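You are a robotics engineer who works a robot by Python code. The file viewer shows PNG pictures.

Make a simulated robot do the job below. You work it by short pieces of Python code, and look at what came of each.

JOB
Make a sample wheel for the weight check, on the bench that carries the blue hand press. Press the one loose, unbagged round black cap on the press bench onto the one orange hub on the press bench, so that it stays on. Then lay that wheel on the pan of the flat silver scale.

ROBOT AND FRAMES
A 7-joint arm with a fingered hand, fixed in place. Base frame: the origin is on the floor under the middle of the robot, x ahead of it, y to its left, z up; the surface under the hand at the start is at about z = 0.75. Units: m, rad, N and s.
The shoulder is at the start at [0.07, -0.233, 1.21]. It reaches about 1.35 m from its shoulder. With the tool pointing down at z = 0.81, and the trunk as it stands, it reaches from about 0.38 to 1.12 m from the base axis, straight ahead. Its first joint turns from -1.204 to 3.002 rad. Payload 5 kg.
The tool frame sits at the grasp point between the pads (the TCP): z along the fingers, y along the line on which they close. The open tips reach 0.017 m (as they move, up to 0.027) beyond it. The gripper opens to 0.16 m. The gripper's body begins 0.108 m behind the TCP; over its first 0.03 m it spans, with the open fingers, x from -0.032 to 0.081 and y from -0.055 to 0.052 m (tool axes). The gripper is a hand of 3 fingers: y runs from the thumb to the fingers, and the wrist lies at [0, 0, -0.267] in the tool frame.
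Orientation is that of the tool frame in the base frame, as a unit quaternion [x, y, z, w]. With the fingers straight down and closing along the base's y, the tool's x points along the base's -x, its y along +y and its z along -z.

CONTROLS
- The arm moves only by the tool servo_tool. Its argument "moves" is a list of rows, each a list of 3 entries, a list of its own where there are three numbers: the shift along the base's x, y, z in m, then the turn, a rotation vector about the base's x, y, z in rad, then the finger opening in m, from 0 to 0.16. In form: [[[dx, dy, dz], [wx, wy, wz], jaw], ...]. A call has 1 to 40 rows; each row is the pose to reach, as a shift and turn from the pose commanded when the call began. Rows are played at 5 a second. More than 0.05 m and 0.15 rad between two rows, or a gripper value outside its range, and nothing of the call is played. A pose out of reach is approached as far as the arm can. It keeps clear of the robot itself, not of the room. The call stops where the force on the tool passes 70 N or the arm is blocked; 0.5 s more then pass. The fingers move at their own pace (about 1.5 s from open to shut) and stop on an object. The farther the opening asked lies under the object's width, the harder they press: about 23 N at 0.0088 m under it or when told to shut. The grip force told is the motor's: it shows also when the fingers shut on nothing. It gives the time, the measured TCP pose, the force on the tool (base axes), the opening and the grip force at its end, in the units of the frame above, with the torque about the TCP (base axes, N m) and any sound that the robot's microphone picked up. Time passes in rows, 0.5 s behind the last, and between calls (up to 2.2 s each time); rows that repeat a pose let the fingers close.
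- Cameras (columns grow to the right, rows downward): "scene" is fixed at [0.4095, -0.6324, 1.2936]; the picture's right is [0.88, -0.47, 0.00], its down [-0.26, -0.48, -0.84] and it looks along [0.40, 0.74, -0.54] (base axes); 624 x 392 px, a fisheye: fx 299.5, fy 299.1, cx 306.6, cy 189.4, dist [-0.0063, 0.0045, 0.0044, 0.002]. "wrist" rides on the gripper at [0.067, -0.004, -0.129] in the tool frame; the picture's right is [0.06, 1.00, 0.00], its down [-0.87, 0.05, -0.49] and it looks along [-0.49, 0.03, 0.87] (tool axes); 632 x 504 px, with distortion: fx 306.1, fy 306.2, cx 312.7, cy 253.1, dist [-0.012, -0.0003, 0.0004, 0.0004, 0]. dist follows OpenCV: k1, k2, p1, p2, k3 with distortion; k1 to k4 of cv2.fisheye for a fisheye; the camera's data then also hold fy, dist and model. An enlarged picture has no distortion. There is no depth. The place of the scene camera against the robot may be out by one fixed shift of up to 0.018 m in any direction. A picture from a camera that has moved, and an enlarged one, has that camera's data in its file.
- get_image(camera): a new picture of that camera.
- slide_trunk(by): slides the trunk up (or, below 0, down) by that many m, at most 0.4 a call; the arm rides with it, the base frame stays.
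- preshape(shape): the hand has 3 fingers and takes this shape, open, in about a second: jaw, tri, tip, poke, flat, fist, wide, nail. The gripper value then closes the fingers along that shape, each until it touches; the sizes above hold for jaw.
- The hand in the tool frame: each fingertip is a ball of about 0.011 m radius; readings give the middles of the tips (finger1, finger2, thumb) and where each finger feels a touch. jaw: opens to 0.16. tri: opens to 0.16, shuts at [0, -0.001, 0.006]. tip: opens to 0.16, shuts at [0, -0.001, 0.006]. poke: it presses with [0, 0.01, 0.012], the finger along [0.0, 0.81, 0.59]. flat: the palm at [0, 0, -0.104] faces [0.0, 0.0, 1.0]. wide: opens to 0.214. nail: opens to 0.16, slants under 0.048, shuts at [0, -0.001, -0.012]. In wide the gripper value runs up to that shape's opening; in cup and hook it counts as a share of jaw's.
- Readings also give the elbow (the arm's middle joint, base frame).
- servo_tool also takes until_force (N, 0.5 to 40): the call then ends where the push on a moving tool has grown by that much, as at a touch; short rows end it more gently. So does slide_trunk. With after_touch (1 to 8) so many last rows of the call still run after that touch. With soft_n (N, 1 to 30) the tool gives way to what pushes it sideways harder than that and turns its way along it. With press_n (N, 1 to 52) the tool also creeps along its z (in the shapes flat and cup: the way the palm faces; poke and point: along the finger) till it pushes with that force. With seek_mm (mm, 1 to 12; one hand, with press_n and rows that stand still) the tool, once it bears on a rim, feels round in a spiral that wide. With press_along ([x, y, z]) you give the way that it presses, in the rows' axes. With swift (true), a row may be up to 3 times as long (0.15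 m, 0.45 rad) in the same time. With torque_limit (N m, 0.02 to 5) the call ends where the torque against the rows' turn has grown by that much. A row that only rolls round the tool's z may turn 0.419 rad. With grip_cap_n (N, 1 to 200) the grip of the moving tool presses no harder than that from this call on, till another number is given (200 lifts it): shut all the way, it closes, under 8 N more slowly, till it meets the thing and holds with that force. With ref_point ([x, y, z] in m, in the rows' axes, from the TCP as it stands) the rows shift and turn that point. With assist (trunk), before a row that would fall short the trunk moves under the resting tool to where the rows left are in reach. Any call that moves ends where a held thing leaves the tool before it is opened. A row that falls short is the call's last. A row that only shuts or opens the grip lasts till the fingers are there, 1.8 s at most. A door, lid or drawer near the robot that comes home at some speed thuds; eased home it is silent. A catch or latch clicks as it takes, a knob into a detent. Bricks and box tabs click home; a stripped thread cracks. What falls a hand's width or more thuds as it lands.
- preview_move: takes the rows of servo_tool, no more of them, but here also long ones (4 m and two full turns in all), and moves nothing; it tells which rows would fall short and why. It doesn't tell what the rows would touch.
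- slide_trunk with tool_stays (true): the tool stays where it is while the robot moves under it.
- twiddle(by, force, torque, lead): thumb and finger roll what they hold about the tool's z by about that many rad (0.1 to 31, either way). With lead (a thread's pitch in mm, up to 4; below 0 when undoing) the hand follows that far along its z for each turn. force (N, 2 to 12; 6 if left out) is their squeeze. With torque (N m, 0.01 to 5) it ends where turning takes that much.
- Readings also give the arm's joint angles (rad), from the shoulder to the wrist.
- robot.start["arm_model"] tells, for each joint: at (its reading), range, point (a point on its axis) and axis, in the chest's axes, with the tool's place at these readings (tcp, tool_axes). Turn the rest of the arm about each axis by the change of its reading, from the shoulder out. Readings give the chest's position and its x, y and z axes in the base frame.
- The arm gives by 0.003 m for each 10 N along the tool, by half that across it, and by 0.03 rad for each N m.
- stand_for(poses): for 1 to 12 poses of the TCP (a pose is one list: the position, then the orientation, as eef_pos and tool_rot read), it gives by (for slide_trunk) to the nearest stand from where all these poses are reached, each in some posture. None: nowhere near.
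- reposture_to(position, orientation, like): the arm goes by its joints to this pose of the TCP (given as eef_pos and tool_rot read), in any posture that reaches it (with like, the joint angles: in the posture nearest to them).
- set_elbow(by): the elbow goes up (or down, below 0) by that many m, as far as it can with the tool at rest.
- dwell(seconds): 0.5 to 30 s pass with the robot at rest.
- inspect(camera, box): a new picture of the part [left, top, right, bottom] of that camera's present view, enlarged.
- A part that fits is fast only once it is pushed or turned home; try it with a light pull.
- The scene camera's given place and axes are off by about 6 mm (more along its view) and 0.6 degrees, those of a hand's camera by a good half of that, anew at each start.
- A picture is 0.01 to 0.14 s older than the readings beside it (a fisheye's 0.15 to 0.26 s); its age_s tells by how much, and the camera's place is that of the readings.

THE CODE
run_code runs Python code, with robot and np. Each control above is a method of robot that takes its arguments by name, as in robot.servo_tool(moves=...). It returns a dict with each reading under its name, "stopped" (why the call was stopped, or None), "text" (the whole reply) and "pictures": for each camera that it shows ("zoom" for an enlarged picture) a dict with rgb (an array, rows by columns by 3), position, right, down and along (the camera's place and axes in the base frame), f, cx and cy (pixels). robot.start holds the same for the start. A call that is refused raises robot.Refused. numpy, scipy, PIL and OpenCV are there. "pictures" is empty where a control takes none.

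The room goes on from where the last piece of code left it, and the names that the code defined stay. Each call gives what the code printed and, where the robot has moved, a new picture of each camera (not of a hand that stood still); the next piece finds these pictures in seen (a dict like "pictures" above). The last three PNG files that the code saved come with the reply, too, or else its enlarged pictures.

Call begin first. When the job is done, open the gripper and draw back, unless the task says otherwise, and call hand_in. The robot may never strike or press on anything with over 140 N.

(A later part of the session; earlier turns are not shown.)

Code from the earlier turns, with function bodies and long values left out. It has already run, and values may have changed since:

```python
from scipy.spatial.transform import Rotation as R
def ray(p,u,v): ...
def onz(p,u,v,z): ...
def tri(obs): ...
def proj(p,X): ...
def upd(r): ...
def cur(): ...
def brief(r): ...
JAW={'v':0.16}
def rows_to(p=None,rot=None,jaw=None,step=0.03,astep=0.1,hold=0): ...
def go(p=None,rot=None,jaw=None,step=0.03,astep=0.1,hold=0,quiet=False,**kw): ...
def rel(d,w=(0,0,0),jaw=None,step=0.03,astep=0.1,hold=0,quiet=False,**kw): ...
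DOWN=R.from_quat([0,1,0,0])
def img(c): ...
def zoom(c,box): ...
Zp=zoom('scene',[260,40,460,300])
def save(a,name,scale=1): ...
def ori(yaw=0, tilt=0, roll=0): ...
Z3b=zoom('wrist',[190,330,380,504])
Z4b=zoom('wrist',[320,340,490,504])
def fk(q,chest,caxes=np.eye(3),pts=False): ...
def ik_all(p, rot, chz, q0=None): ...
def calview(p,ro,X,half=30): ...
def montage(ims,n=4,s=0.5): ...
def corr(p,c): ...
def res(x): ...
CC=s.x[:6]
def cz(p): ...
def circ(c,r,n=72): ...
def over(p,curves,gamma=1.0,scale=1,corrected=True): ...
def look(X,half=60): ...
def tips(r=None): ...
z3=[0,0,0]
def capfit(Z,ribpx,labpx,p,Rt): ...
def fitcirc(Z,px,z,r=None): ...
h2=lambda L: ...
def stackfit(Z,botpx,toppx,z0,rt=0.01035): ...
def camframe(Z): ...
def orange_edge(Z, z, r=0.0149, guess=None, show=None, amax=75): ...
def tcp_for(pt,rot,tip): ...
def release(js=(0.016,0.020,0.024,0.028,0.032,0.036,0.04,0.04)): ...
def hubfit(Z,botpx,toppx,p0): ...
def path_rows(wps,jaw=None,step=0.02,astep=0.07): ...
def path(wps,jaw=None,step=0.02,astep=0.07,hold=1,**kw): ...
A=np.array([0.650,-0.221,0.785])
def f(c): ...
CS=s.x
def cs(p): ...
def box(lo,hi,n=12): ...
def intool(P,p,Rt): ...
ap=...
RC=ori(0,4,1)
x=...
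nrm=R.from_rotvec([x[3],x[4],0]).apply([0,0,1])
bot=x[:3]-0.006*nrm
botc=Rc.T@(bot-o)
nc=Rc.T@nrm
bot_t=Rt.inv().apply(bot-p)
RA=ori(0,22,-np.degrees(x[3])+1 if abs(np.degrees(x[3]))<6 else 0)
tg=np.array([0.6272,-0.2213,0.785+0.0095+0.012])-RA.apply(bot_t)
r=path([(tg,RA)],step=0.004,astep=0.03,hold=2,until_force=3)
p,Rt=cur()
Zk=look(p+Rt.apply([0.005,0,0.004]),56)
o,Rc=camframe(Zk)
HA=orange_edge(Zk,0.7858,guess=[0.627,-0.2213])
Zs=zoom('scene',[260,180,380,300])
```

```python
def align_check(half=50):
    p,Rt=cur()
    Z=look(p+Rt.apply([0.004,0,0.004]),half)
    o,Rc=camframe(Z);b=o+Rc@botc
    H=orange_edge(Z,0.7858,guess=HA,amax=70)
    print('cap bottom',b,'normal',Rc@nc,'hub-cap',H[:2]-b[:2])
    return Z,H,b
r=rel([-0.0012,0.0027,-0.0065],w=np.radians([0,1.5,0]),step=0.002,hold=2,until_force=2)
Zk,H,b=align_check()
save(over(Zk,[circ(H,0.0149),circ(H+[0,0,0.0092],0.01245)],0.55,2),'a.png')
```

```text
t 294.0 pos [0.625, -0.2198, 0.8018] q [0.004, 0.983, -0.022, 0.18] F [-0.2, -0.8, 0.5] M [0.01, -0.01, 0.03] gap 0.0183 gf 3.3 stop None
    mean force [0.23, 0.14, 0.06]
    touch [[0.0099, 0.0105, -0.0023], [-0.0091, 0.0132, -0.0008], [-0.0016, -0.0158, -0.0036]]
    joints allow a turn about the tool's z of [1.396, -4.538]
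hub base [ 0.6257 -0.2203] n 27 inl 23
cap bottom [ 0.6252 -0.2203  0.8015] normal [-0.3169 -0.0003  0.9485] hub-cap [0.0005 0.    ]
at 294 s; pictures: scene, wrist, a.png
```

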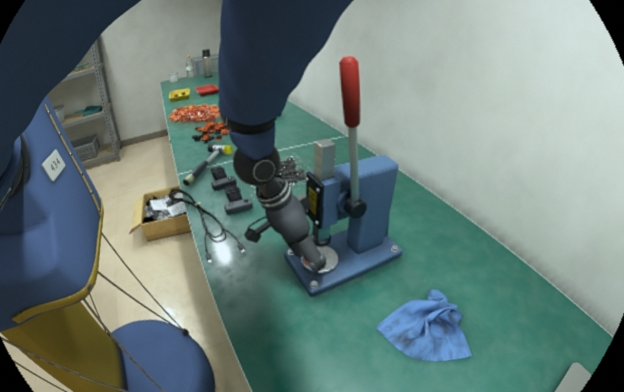

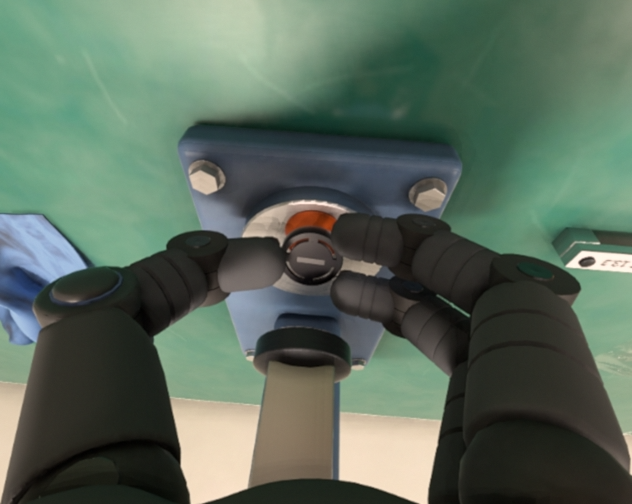

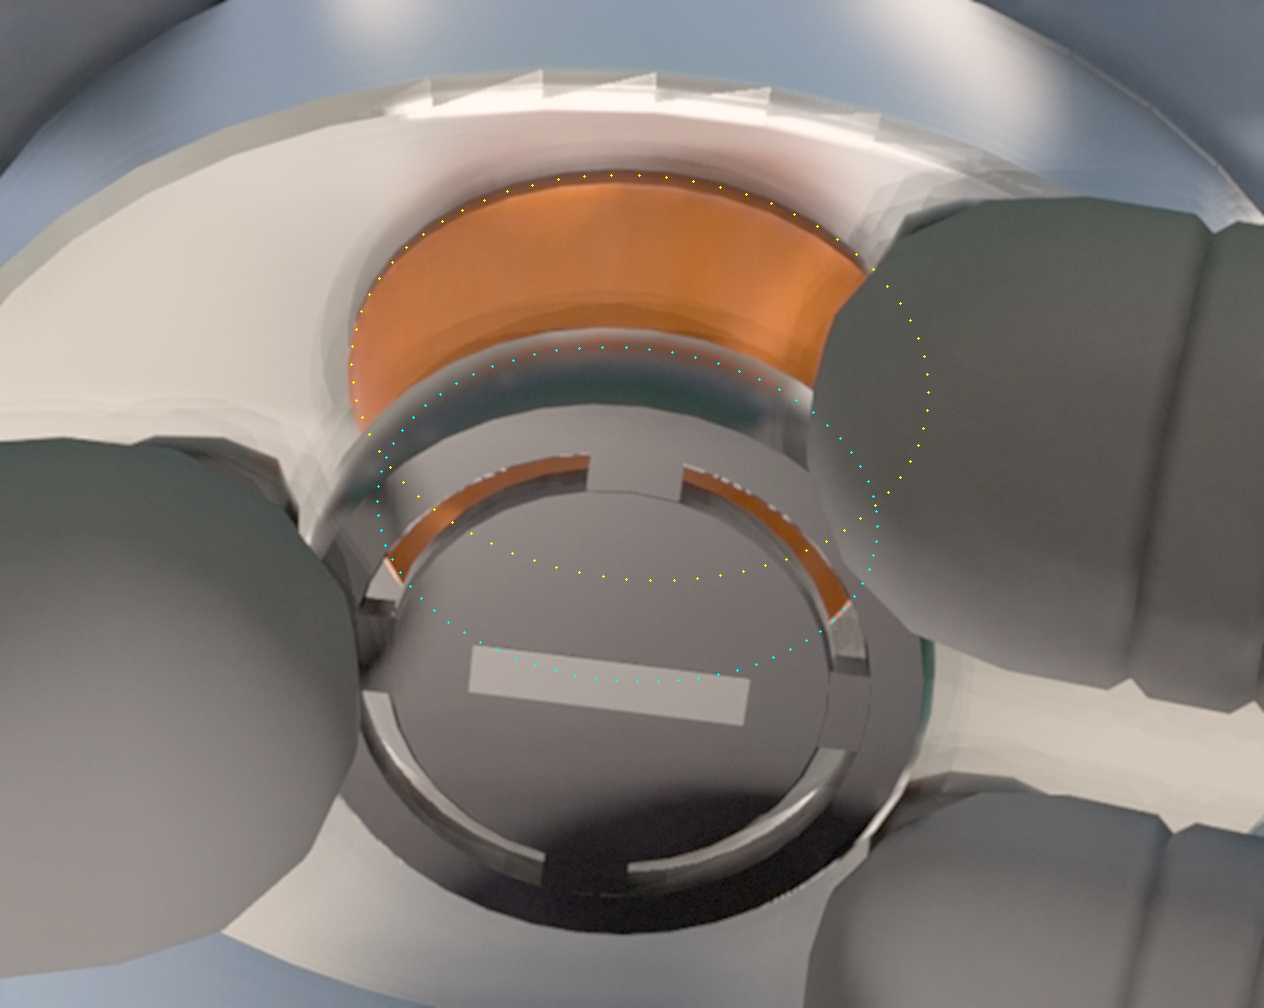

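```python
r=rel([0,0,-0.010],step=0.001,until_force=1.2)
Zk,H,b=align_check()
save(over(Zk,[circ(H,0.0149),circ(H+[0,0,0.0092],0.01245)],0.55,2),'a.png')
```

```text
t 296.4 pos [0.6251, -0.2207, 0.7939] q [0.004, 0.983, -0.022, 0.18] F [-1.3, 0.0, 1.2] M [-0.01, 0.01, 0.01] gap 0.0183 gf 3.3 stop stopped in row 10: the force on the tool changed by as much as was asked; the commanded pose now lies on the row's line, as far along as the tool got
    touch [[0.0091, 0.0102, -0.0021], [-0.0093, 0.0135, -0.0007], [-0.0013, -0.0162, -0.0027]]
    joints allow a turn about the tool's z of [1.396, -4.538]
    stopped in row 10 the force on the tool changed by as much as was asked; the commanded pose now lies on the row's line, as far along as the tool got
hub base [ 0.6231 -0.2198] n 25 inl 23
cap bottom [ 0.6243 -0.2199  0.7928] normal [-0.3153 -0.0011  0.949 ] hub-cap [-0.0012  0.0001]
at 296 s; pictures: scene, wrist, a.png
```

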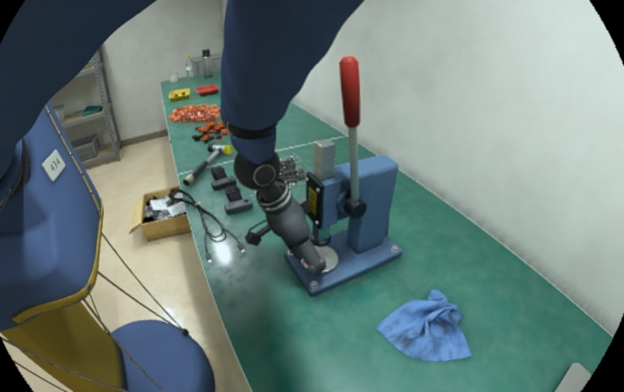

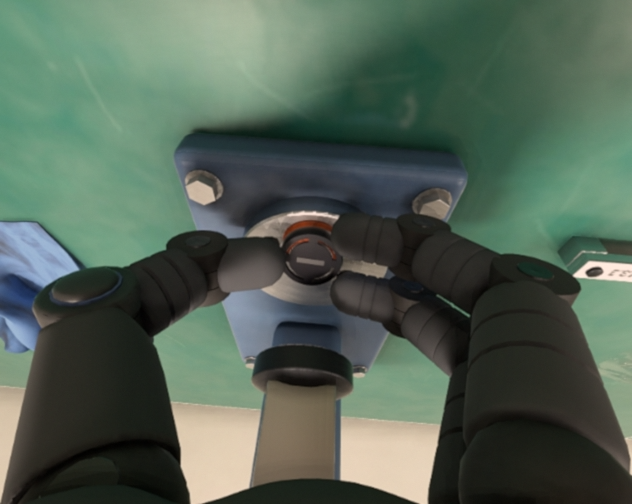

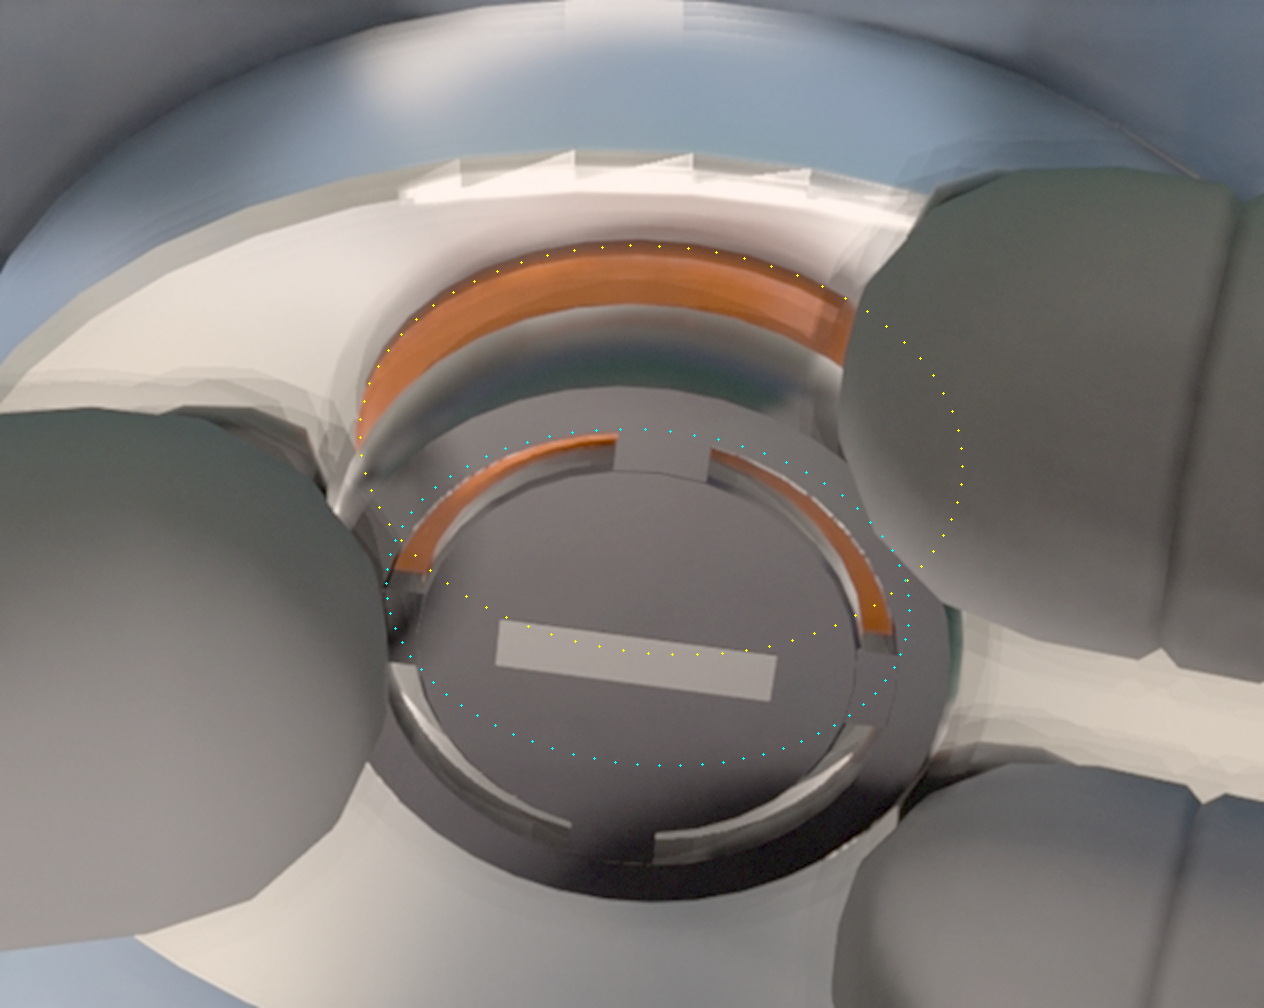

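```python
r=rel([0,0,0.0005],quiet=True)
r=release((0.012,0.016,0.020,0.024,0.028,0.032,0.036,0.04,0.04));brief(r)
r=rel([-0.003,0,0.02],step=0.004,until_force=3)
r=rel([0,0,0],hold=1,quiet=True)
Zk=look(A+[-0.022,0,0.006],50)
HA=orange_edge(Zk,0.7858,guess=[0.626,-0.2205],amax=70)
save(over(Zk,[circ(A,0.0408),circ(HA,0.0149),circ(HA+[0,0,0.0134],0.01035)],0.55,2),'a.png')
Zs=zoom('scene',[280,215,350,285]);save(255*(Zs['rgb']/255.)**0.7,'b.png')
```

```text
t 299.7 pos [0.6252, -0.2212, 0.7962] q [0.004, 0.983, -0.022, 0.18] F [0.2, -0.2, 0.5] M [-0.02, 0.0, 0.03] gap 0.0386 gf 0.1 stop None
    mean force [-0.09, 0.13, 0.07]
    joints allow a turn about the tool's z of [1.396, -4.538]
t 301.4 pos [0.6226, -0.2213, 0.8158] q [0.003, 0.983, -0.02, 0.181] F [0.6, -0.5, -0.2] M [-0.02, 0.02, 0.0] gap 0.0386 gf 0.1 stop None
    joints allow a turn about the tool's z of [1.396, -4.538]
hub base [ 0.627  -0.2201] n 31 inl 31
at 302 s; pictures: scene, wrist, a.png, b.png
```

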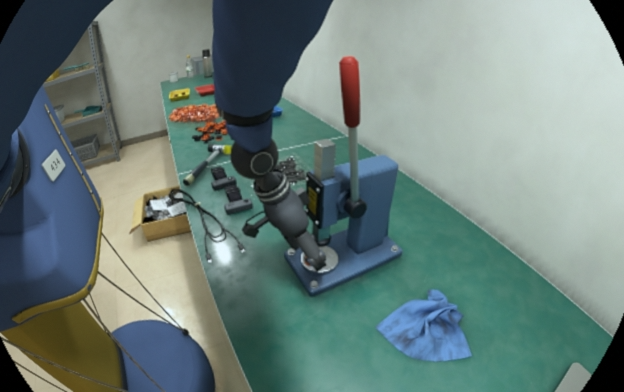

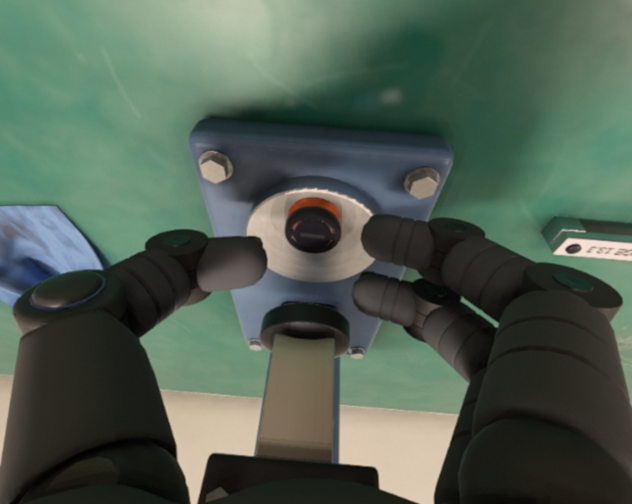

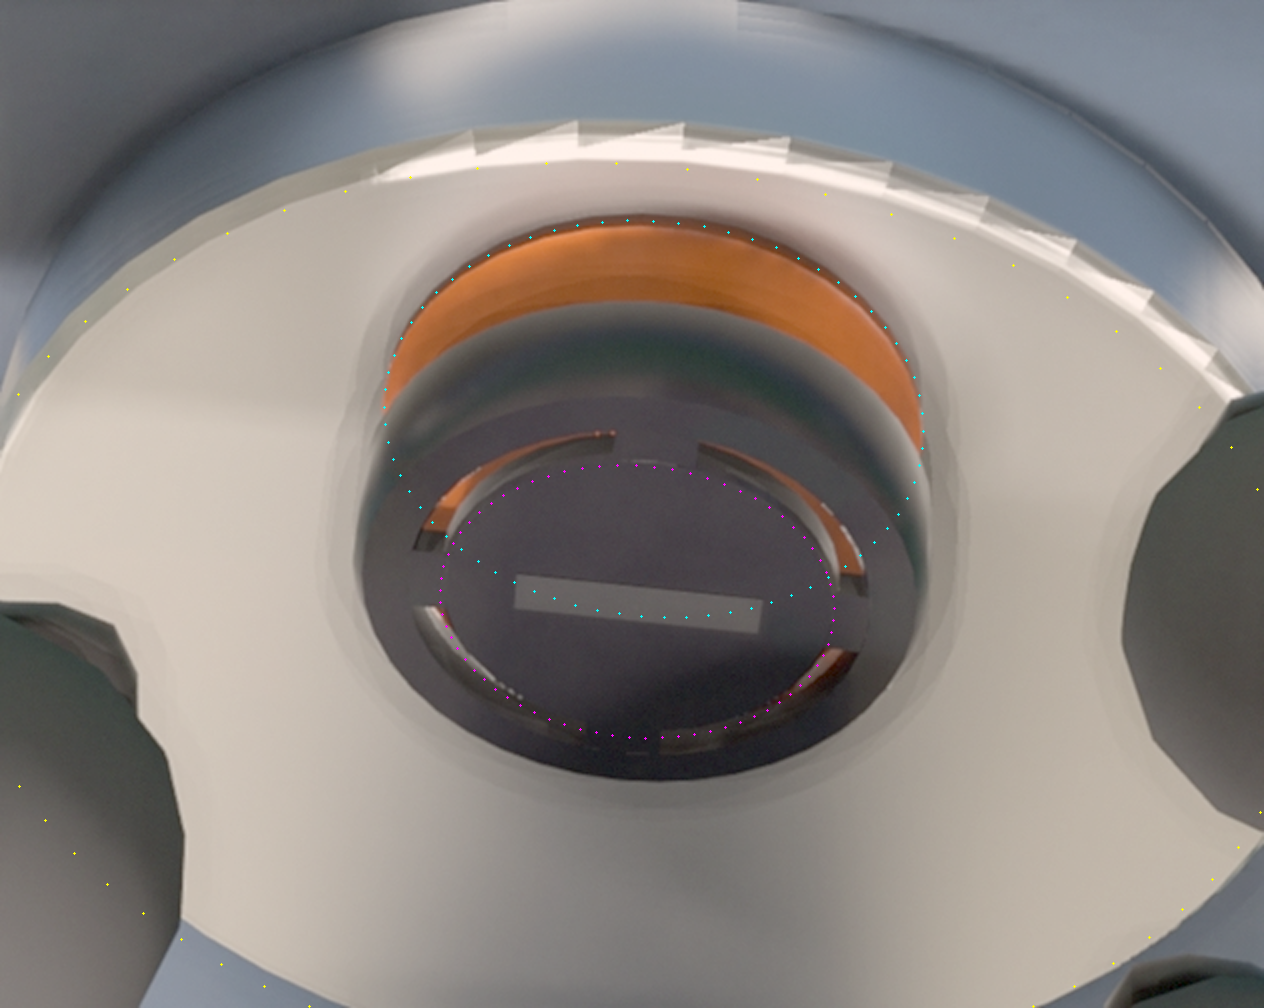

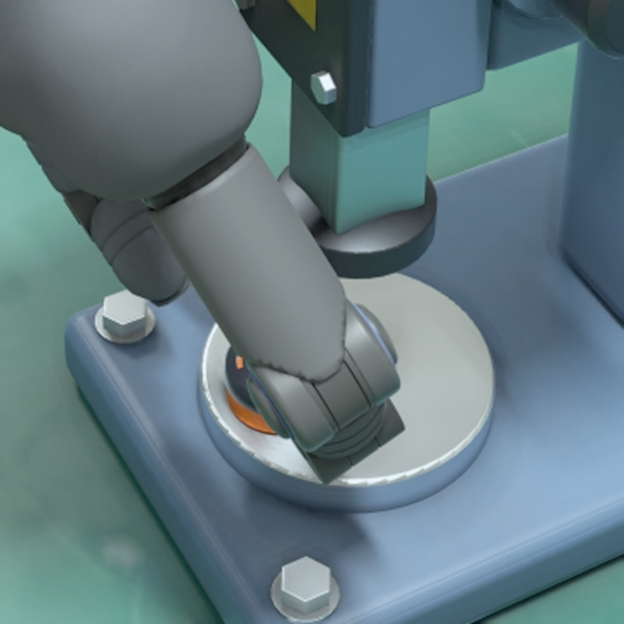

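```python
r=path([([0.602,-0.221,0.822],ori(0,20,0))],step=0.005,until_force=4)
r=upd(robot.preshape(shape='jaw'))
r=rel([0,0,0],jaw=0.06,hold=6,grip_cap_n=200,quiet=True)
th=np.array(r['fingertips'][2]);print(r['fingertips'])
for yaw,tilt in ((0,24),(5,22),(10,22)):
    RP=ori(yaw,tilt,5)
    wps=[(tcp_for([0.594,-0.2205,0.82],RP,th),RP),(tcp_for([0.594,-0.2205,0.802],RP,th),RP),(tcp_for([0.6235,-0.2205,0.802],RP,th),RP)]
    print(yaw,tilt,wps[0][0],robot.preview_move(moves=path_rows(wps))['text'])
```

```text
t 303.3 pos [0.6007, -0.2197, 0.8217] q [-0.003, 0.985, 0.001, 0.175] F [-0.1, 0.5, 0.5] M [-0.01, 0.02, -0.01] gap 0.0386 gf 0.0 stop None
    joints allow a turn about the tool's z of [1.396, -4.538]
[[0.0153, 0.0395, 0.0056], [-0.0152, 0.0398, 0.0066], [0.0004, -0.0412, 0.004]]
0 24 [ 0.5913 -0.1798  0.8271] every row is in reach
fingertips at the last pose, as now bent (base frame): [[0.608, -0.14, 0.801], [0.635, -0.14, 0.813], [0.624, -0.22, 0.803]]
5 22 [ 0.588  -0.1802  0.8272] every row is in reach
fingertips at the last pose, as now bent (base frame): [[0.601, -0.141, 0.802], [0.628, -0.139, 0.813], [0.623, -0.22, 0.803]]
10 22 [ 0.5845 -0.1809  0.8272] every row is in reach
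fingertips at the last pose, as now bent (base frame): [[0.594, -0.144, 0.802], [0.621, -0.139, 0.813], [0.623, -0.22, 0.803]]
at 308 s; pictures: scene, wrist
```

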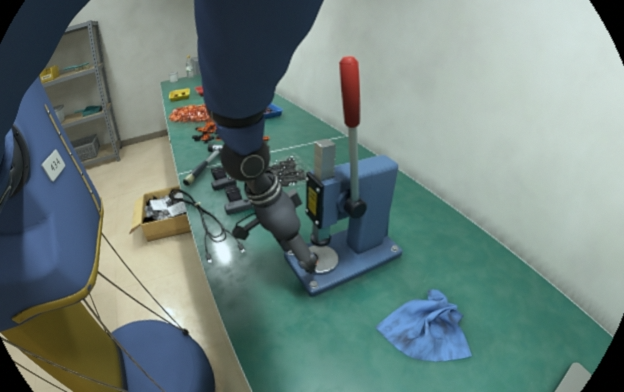

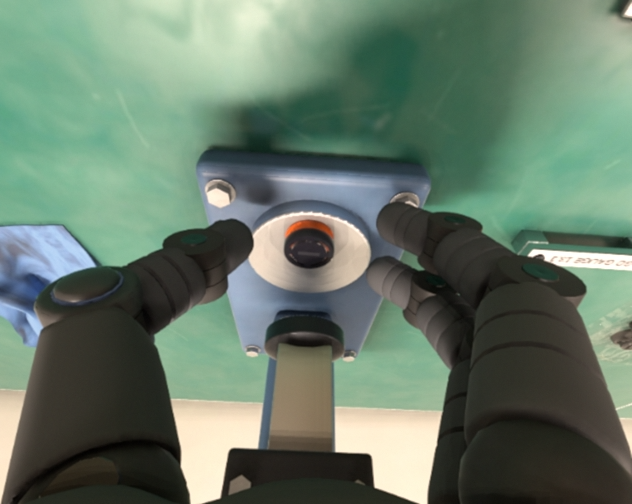

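```python
RP=ori(0,24,7)
r=path([(tcp_for([0.592,-0.2205,0.825],RP,th),RP),(tcp_for([0.592,-0.2205,0.803],RP,th),RP)],step=0.005,astep=0.04,hold=2,until_force=2.5)
print(tips()[2])
e=np.array([0.592,-0.2205,0.8032])-tips()[2];print(e)
r=rel([0.020+e[0],e[1]*0.5,e[2]*0.5],step=0.002,hold=2,until_force=2.5);print(tips()[2])
Zk=look(A+[-0.012,0,0.006],70)
save(over(Zk,[circ(A,0.0408),circ(A,0.0149),circ(A+[0,0,0.0134],0.0155)],0.55,1),'a.png')
Zs=zoom('scene',[280,215,350,285]);save(over(cs(Zs),[circ(A,0.0408),circ(A,0.0149),circ(A+[0,0,0.0134],0.0148)],0.7,1,corrected=False),'b.png')
```

```text
t 311.0 pos [0.5895, -0.1805, 0.8119] q [-0.012, 0.977, 0.061, 0.206] F [-0.4, -0.6, -0.6] M [0.03, -0.02, 0.01] gap 0.0605 gf 0.1 stop None
    mean force [-0.21, 0.09, 0.2]
    joints allow a turn about the tool's z of [1.396, -4.538]
[ 0.5927 -0.2209  0.8034]
[-0.0007  0.0004 -0.0002]
t 313.6 pos [0.6073, -0.1816, 0.8115] q [-0.012, 0.977, 0.061, 0.206] F [-0.9, -0.2, -0.7] M [0.03, 0.03, 0.0] gap 0.0605 gf 0.2 stop None
    mean force [0.04, 0.02, -0.04]
    joints allow a turn about the tool's z of [1.396, -4.363]
[ 0.6105 -0.222   0.803 ]
at 314 s; pictures: scene, wrist, a.png, b.png
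```

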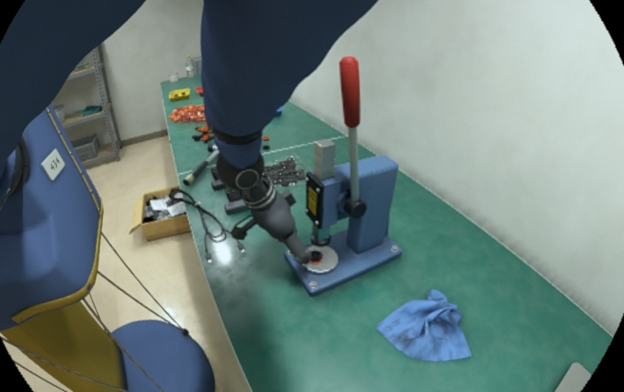

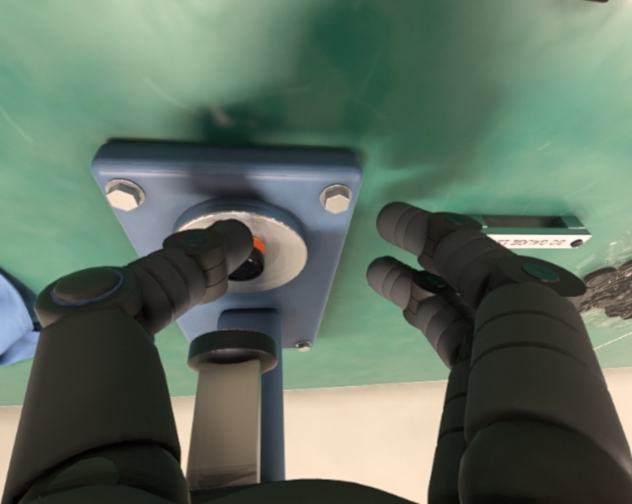

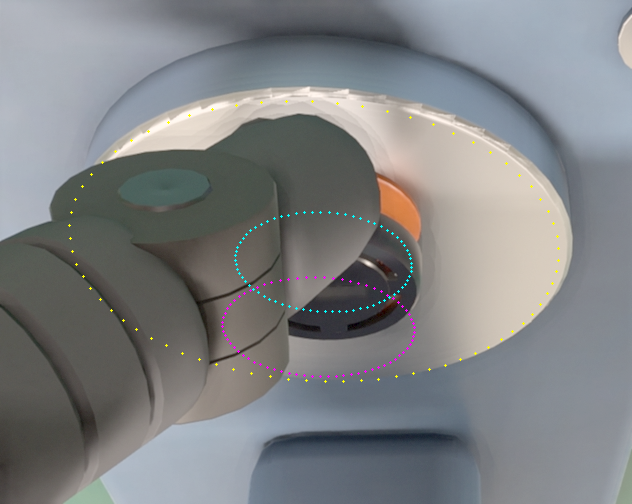

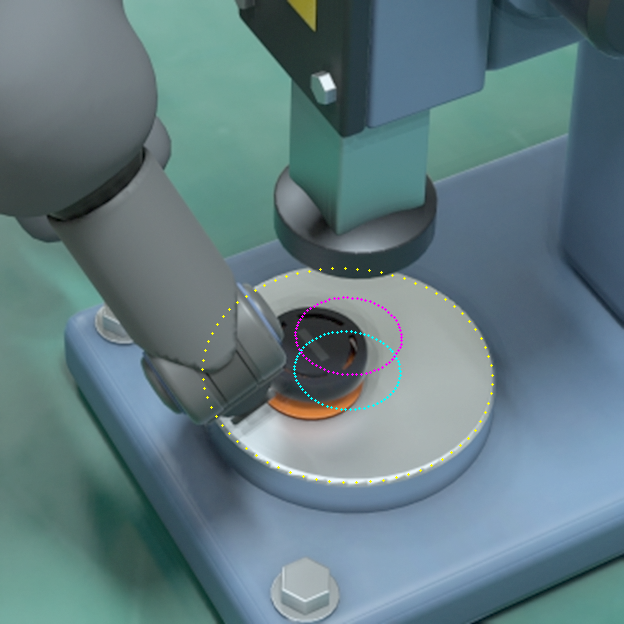

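```python
def scene_base(Zs,guess,z=0.7855,amax=50):
    global CC
    old=CC;CC=CS
    try: return orange_edge(Zs,z,guess=guess,amax=amax)
    finally: CC=old
H=scene_base(Zs,[0.639,-0.2205]);print(H-A)
dx=0.650-H[0];dy=-0.221-H[1]
r=rel([dx,-dy*0.5,0],step=0.0015,hold=2,until_force=2.5);print(tips()[2])
Zs=zoom('scene',[280,215,350,285]);save(over(cs(Zs),[circ(A,0.0408),circ(A,0.0149),circ(A+[0,0,0.0134],0.0148)],0.7,1,corrected=False),'b.png')
H=scene_base(Zs,[0.65,-0.221]);print(H-A)
```

```text
hub base [ 0.6388 -0.2196] n 31 inl 30
[-0.0112  0.0014  0.0005]
t 315.8 pos [0.6187, -0.1785, 0.8109] q [-0.012, 0.977, 0.061, 0.206] F [-0.7, 0.3, -0.2] M [0.01, 0.0, -0.01] gap 0.0605 gf 0.1 stop None
    mean force [-0.05, -0.16, 0.16]
    joints allow a turn about the tool's z of [1.396, -4.363]
[ 0.6219 -0.2189  0.8024]
hub base [ 0.6496 -0.2184] n 31 inl 29
[-0.0004  0.0026  0.0005]
at 316 s; pictures: scene, wrist, b.png
```

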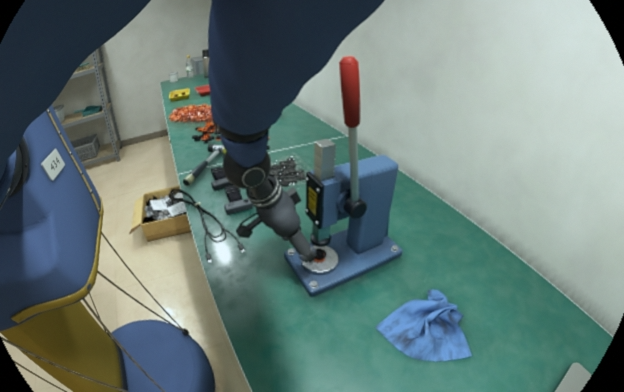

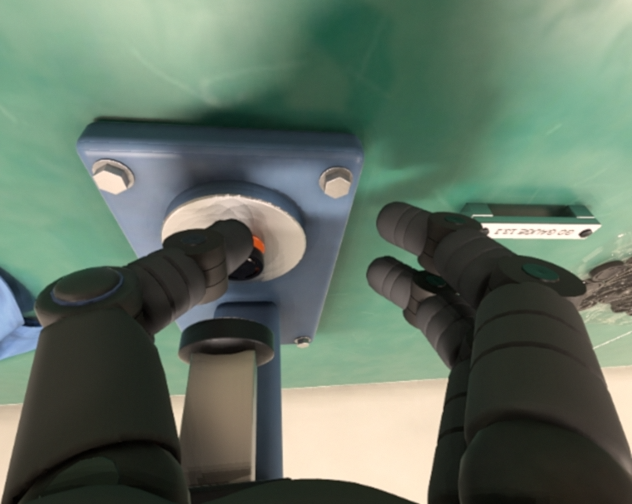

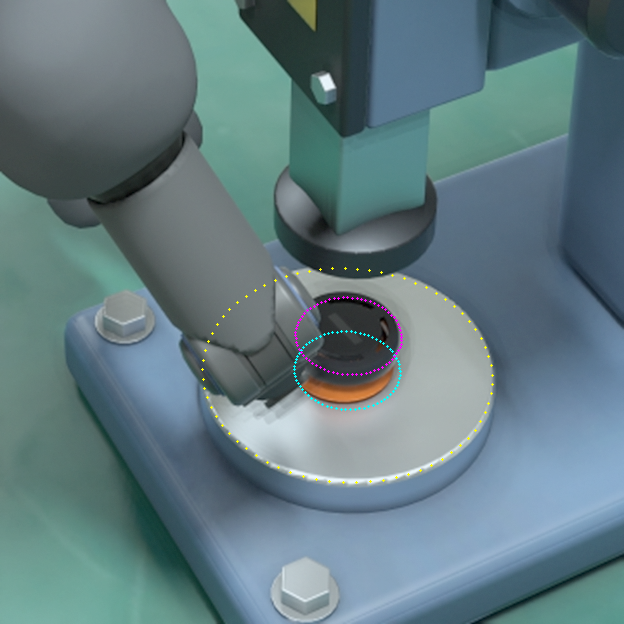

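```python
r=rel([-0.02,0,0.003],step=0.004,until_force=3,quiet=True)
r=path([([0.592,-0.185,0.825],RP),([0.60,-0.221,0.825],ori(0,22,0))],step=0.008,hold=2,until_force=4)
Zk=look(A+[0,0,0.015],90)
H=orange_edge(Zk,0.7858,guess=[0.65,-0.219],amax=70);print(H-A)
save(over(Zk,[circ(A,0.0408),circ(H,0.0149),circ(H+[0,0,0.0134],0.01035),circ(A+[0,0,0.0555],0.021)],0.55,2),'a.png')
Zpre=zoom('scene',[280,215,350,285]);save(over(cs(Zpre),[circ(A,0.0408),circ(A,0.0149),circ(A+[0,0,0.0134],0.0148)],0.7,1,corrected=False),'b.png')
```

```text
t 320.1 pos [0.5993, -0.2215, 0.8247] q [0.002, 0.982, 0.001, 0.191] F [0.5, 0.0, -0.1] M [-0.02, 0.01, 0.0] gap 0.0605 gf 0.2 stop None
    mean force [-0.21, -0.06, -0.15]
    joints allow a turn about the tool's z of [1.396, -4.538]
hub base [ 0.6471 -0.2188] n 31 inl 24
[-0.0029  0.0022  0.0008]
at 320 s; pictures: scene, wrist, a.png, b.png
```

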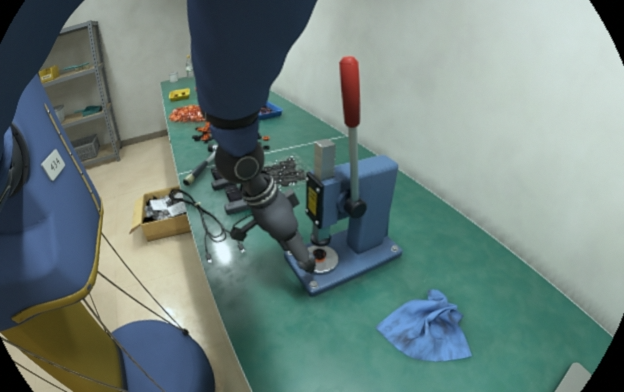

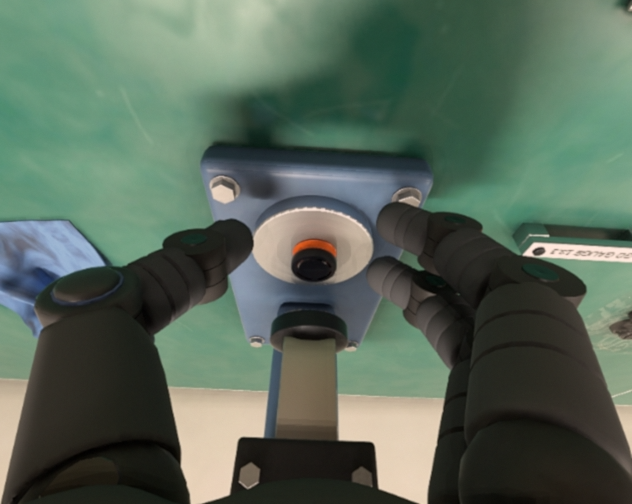

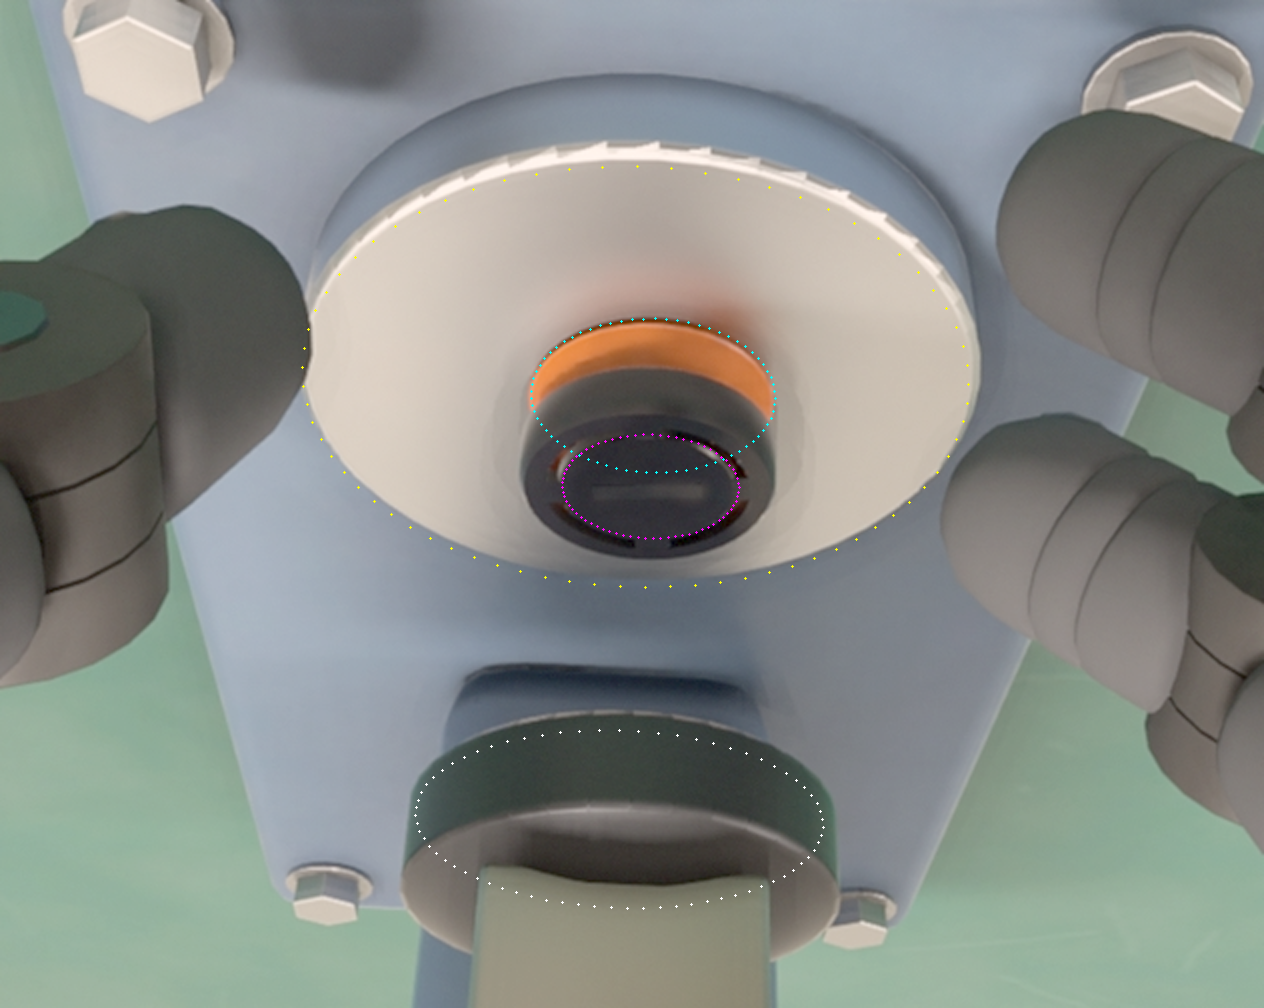

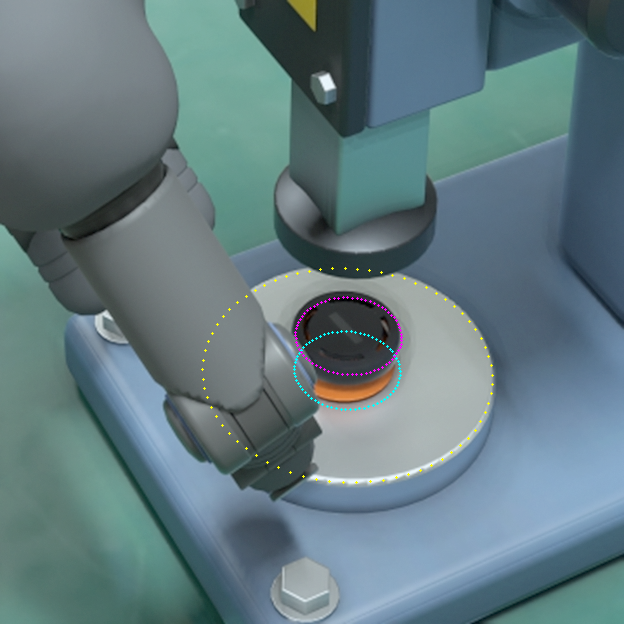

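```python
for y in (-0.272,-0.277,-0.282):
    for nm,uv in (('top',(267,83)),('handle low',(270,234)),('rod low',(275,388))):
        o,d=ray(cs(Zp),*uv);print(y,nm,o+d*(y-o[1])/d[1])
print('rod',tri([(cz(Z3b),218,440),(cz(Z4b),233,440)]),tri([(cz(Z3b),218,345),(cz(Z4b),218,330)]))
PIV=np.array([0.688,-0.277,0.950])
R0=R.from_matrix(np.array([[0,0,1],[1,0,0],[0,1,0]]).T)
def lever_pose(a,rad=0.245,ht=(0,0.02,-0.055),lean=0):
    Ry=R.from_euler('y',-a,degrees=True)
    ro=Ry*R.from_euler('z',lean,degrees=True)*R0
    return PIV+Ry.apply([0,0,rad])-ro.apply(ht),ro
q0=[-0.5,1.8,0.3,2.0,-0.3,0.5,0.5]
for chz in (1.16,1.3):
    for a in (0,30,60,90,115):
        p,ro=lever_pose(a);m,q=ik_all(p,ro,chz,q0);print(chz,a,p,None if m is None else round(m,2),q)
```

```text
-0.272 top [ 0.6541 -0.272   1.2136]
-0.272 handle low [ 0.6678 -0.272   1.1095]
-0.272 rod low [ 0.6894 -0.272   0.962 ]
-0.277 top [ 0.6505 -0.277   1.2144]
-0.277 handle low [ 0.664  -0.277   1.1119]
-0.277 rod low [ 0.6853 -0.277   0.9664]
-0.282 top [ 0.6469 -0.282   1.2152]
-0.282 handle low [ 0.6602 -0.282   1.1142]
-0.282 rod low [ 0.6811 -0.282   0.9709]
rod (array([ 0.6827, -0.273 ,  0.9911]), [0.0013, 0.0013]) (array([ 0.685 , -0.2742,  0.9685]), [0.0005, 0.0005])
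1.16 0 [ 0.668 -0.222  1.195] 0.13 [ 0.7076  1.002  -0.2     1.9619 -0.8921  0.8315  2.8732]
1.16 30 [ 0.5482 -0.222   1.1522] 0.3 [ 0.3266  0.9538  0.2     2.2165 -0.9512  0.8056  2.3987]
1.16 60 [ 0.4658 -0.222   1.0552] 0.16 [-0.1201  1.8579 -0.4     2.3575  0.4162  0.8571  1.8841]
1.16 90 [ 0.443 -0.222  0.93 ] 0.21 [-0.8979  1.4927  0.4     2.3071 -0.1048  0.8646  0.9974]
1.16 115 [ 0.4744 -0.222   0.8283] 0.39 [-0.2368  1.0356  0.      2.1274 -0.8389  0.8225  0.2171]
1.3 0 [ 0.668 -0.222  1.195] 0.3 [ 0.5579  1.1114 -0.4     1.9556 -0.6819  0.8744  2.7046]
1.3 30 [ 0.5482 -0.222   1.1522] 0.33 [-0.684   2.0056  0.      2.18    0.6886  0.8394  2.4855]
1.3 60 [ 0.4658 -0.222   1.0552] 0.26 [-0.3781  1.3583  0.      2.2552 -0.3233  0.862   1.4707]
1.3 90 [ 0.443 -0.222  0.93 ] 0.39 [-0.3225  1.0256  0.      2.1215 -0.8556  0.8201  0.5526]
1.3 115 [ 0.4744 -0.222   0.8283] 0.6 [-0.1004  1.0719 -0.4     1.9179 -0.7463  0.8711 -0.0261]
at 320 s; pictures: none, as the robot has not moved
```

```python
PIV=np.array([0.688,-0.274,0.950])
r=path([([0.59,-0.30,0.825],ori(3,16)),([0.585,-0.42,0.85],ori(5,8))],step=0.015,until_force=6)
r=path([([0.60,-0.47,1.0],ori(0,0))],step=0.03)
r=upd(robot.slide_trunk(by=0.14,tool_stays=True));brief(r);print(r['joint angles'],r['elbow'])
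p0,ro0=lever_pose(8,0.225)
Rmid=R.from_euler('x',90,degrees=True)*DOWN
wps=[([0.61,-0.42,1.08],Rmid),(p0+[0,-0.15,0],ro0)]
rows=path_rows(wps,step=0.04,astep=0.12);print(len(rows),robot.preview_move(moves=rows)['text'])
```

```text
t 328.8 pos [0.5863, -0.4187, 0.8507] q [-0.045, 0.997, 0.003, 0.07] F [-0.6, 0.1, -0.6] M [-0.02, -0.01, 0.0] gap 0.0605 gf 0.0 stop None
    joints allow a turn about the tool's z of [2.094, -4.014]
t 330.8 pos [0.6008, -0.4728, 1.0003] q [-0.003, 1.0, 0.0, 0.0] F [-0.3, 0.5, -0.8] M [0.01, -0.01, 0.02] gap 0.0605 gf 0.2 stop None
    joints allow a turn about the tool's z of [2.094, -3.84]
t 333.2 pos [0.6006, -0.4726, 1.0001] q [-0.003, 1.0, -0.001, 0.0] F [-0.1, 0.1, -0.2] M [0.02, 0.05, -0.02] gap 0.0605 gf 0.0 stop None
[-0.592, 2.164, 0.391, 2.133, -1.079, 0.255, 0.909] [0.279, -0.6917, 1.5483]
26 every row is in reach
fingertips at the last pose, as now bent (base frame): [[0.674, -0.362, 1.19], [0.678, -0.362, 1.16], [0.596, -0.364, 1.164]]
at 333 s; pictures: scene, wrist
```

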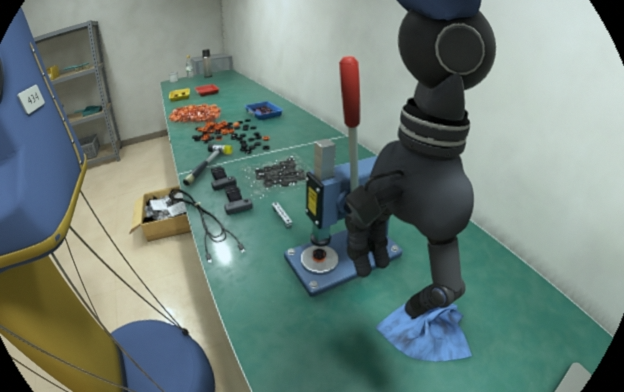

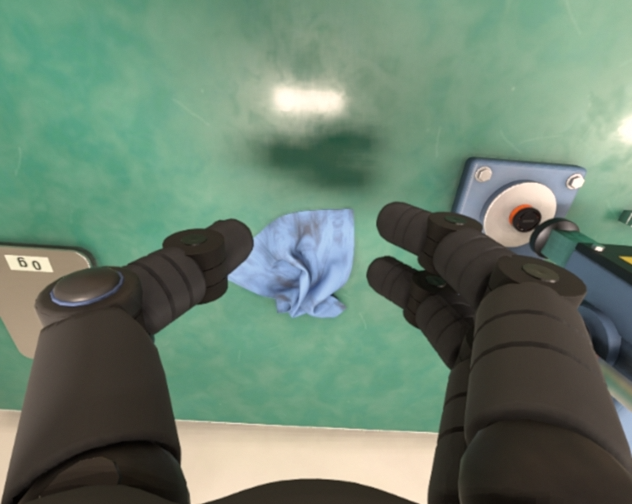

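```python
r=path(wps,jaw=0.10,step=0.03,astep=0.1,hold=2)
print(r['joint angles'],r['elbow'])
def lever_pts(a,r0=0.02,r1=0.267,rad=0.0):
    Ry=R.from_euler('y',-a,degrees=True);return np.array([PIV+Ry.apply([rad,0,t]) for t in np.linspace(r0,r1,40)])
W=img('wrist');save(over(W,[lever_pts(8),lever_pts(8,0.16,rad=0.013),lever_pts(8,0.16,rad=-0.013)],1,2),'a.png')
arc=[(p0,ro0)]+[lever_pose(a,0.225) for a in range(15,121,7)]
rows=path_rows(arc,step=0.05,astep=0.15);print(len(rows),robot.preview_move(moves=rows)['text'])
```

```text
t 340.8 pos [0.6368, -0.3678, 1.1705] q [0.465, 0.534, 0.531, -0.466] F [0.5, 0.6, 0.2] M [-0.02, 0.01, 0.02] gap 0.0967 gf 0.0 stop None
    mean force [-0.01, 0.17, 0.04]
    joints allow a turn about the tool's z of [0.0, -6.283]
[-0.923, 1.709, 0.588, 1.876, 0.278, 1.175, 2.932] [0.1681, -0.7843, 1.3329]
19 would fall short: row 14, 15, 16, 17, 18, 19 (row 14: joint 1 at its end (1 is at the shoulder); short by 0.003 m and 0.017 rad; another posture of the arm reaches the last pose; with assist the robot looks for a place from which the rows are in reach)
fingertips at the last pose, as now bent (base frame): [[0.46, -0.213, 0.864], [0.486, -0.213, 0.879], [0.534, -0.214, 0.766]]
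at 341 s; pictures: scene, wrist, a.png
```

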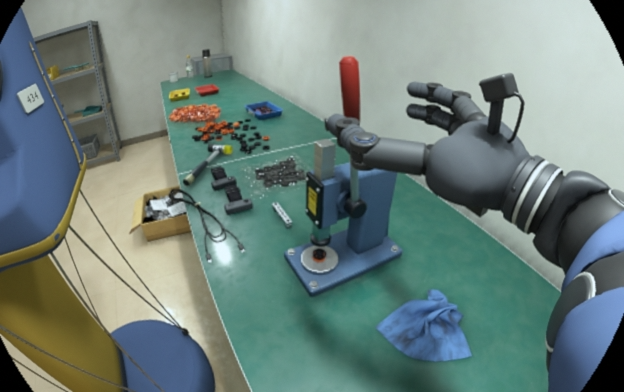

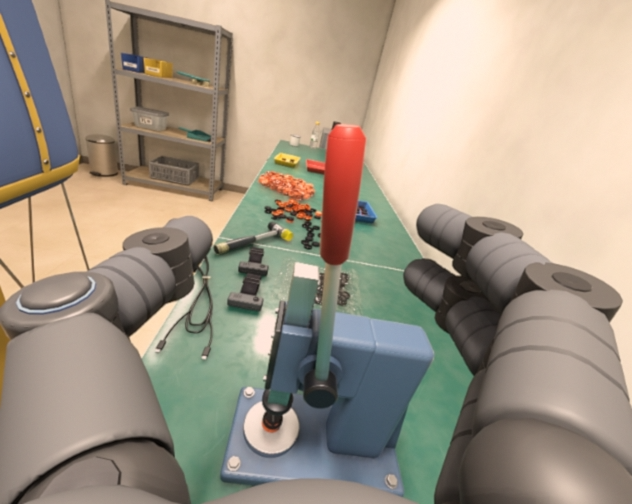

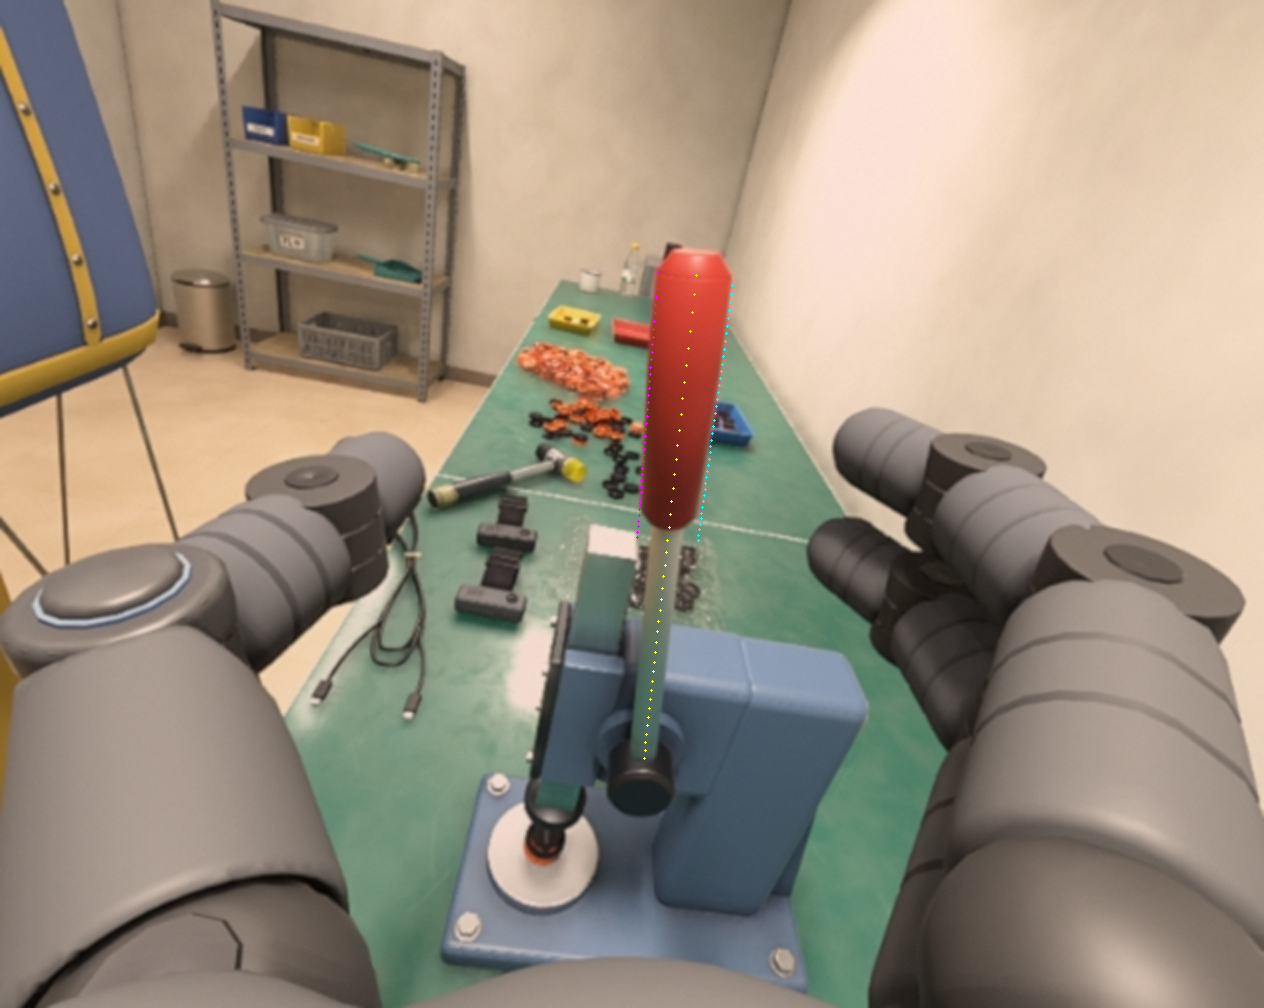

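```python
r=upd(robot.set_elbow(by=-0.2));brief(r);print(r['joint angles'],r['elbow'],r['chest position'])
rows=path_rows(arc,step=0.05,astep=0.15);print(len(rows),robot.preview_move(moves=rows)['text'])
```

```text
t 341.9 pos [0.6366, -0.3682, 1.1709] q [0.465, 0.534, 0.531, -0.466] F [0.1, 0.0, 0.0] M [-0.04, 0.01, -0.04] gap 0.0967 gf 0.1 stop None
    out of reach, approached as far as the arm can row 1
[-1.019, 1.686, 0.724, 1.88, 0.204, 1.178, 2.901] [0.1614, -0.7858, 1.3131] [0.0042, -0.0072, 1.2896]
19 would fall short: row 15, 16, 17, 18, 19 (row 15: joint 1 at its end (1 is at the shoulder); short by 0.025 m and 0.105 rad; another posture of the arm reaches the last pose; with assist the robot looks for a place from which the rows are in reach)
fingertips at the last pose, as now bent (base frame): [[0.46, -0.213, 0.864], [0.486, -0.213, 0.879], [0.534, -0.214, 0.766]]
at 342 s; pictures: scene, wrist
```

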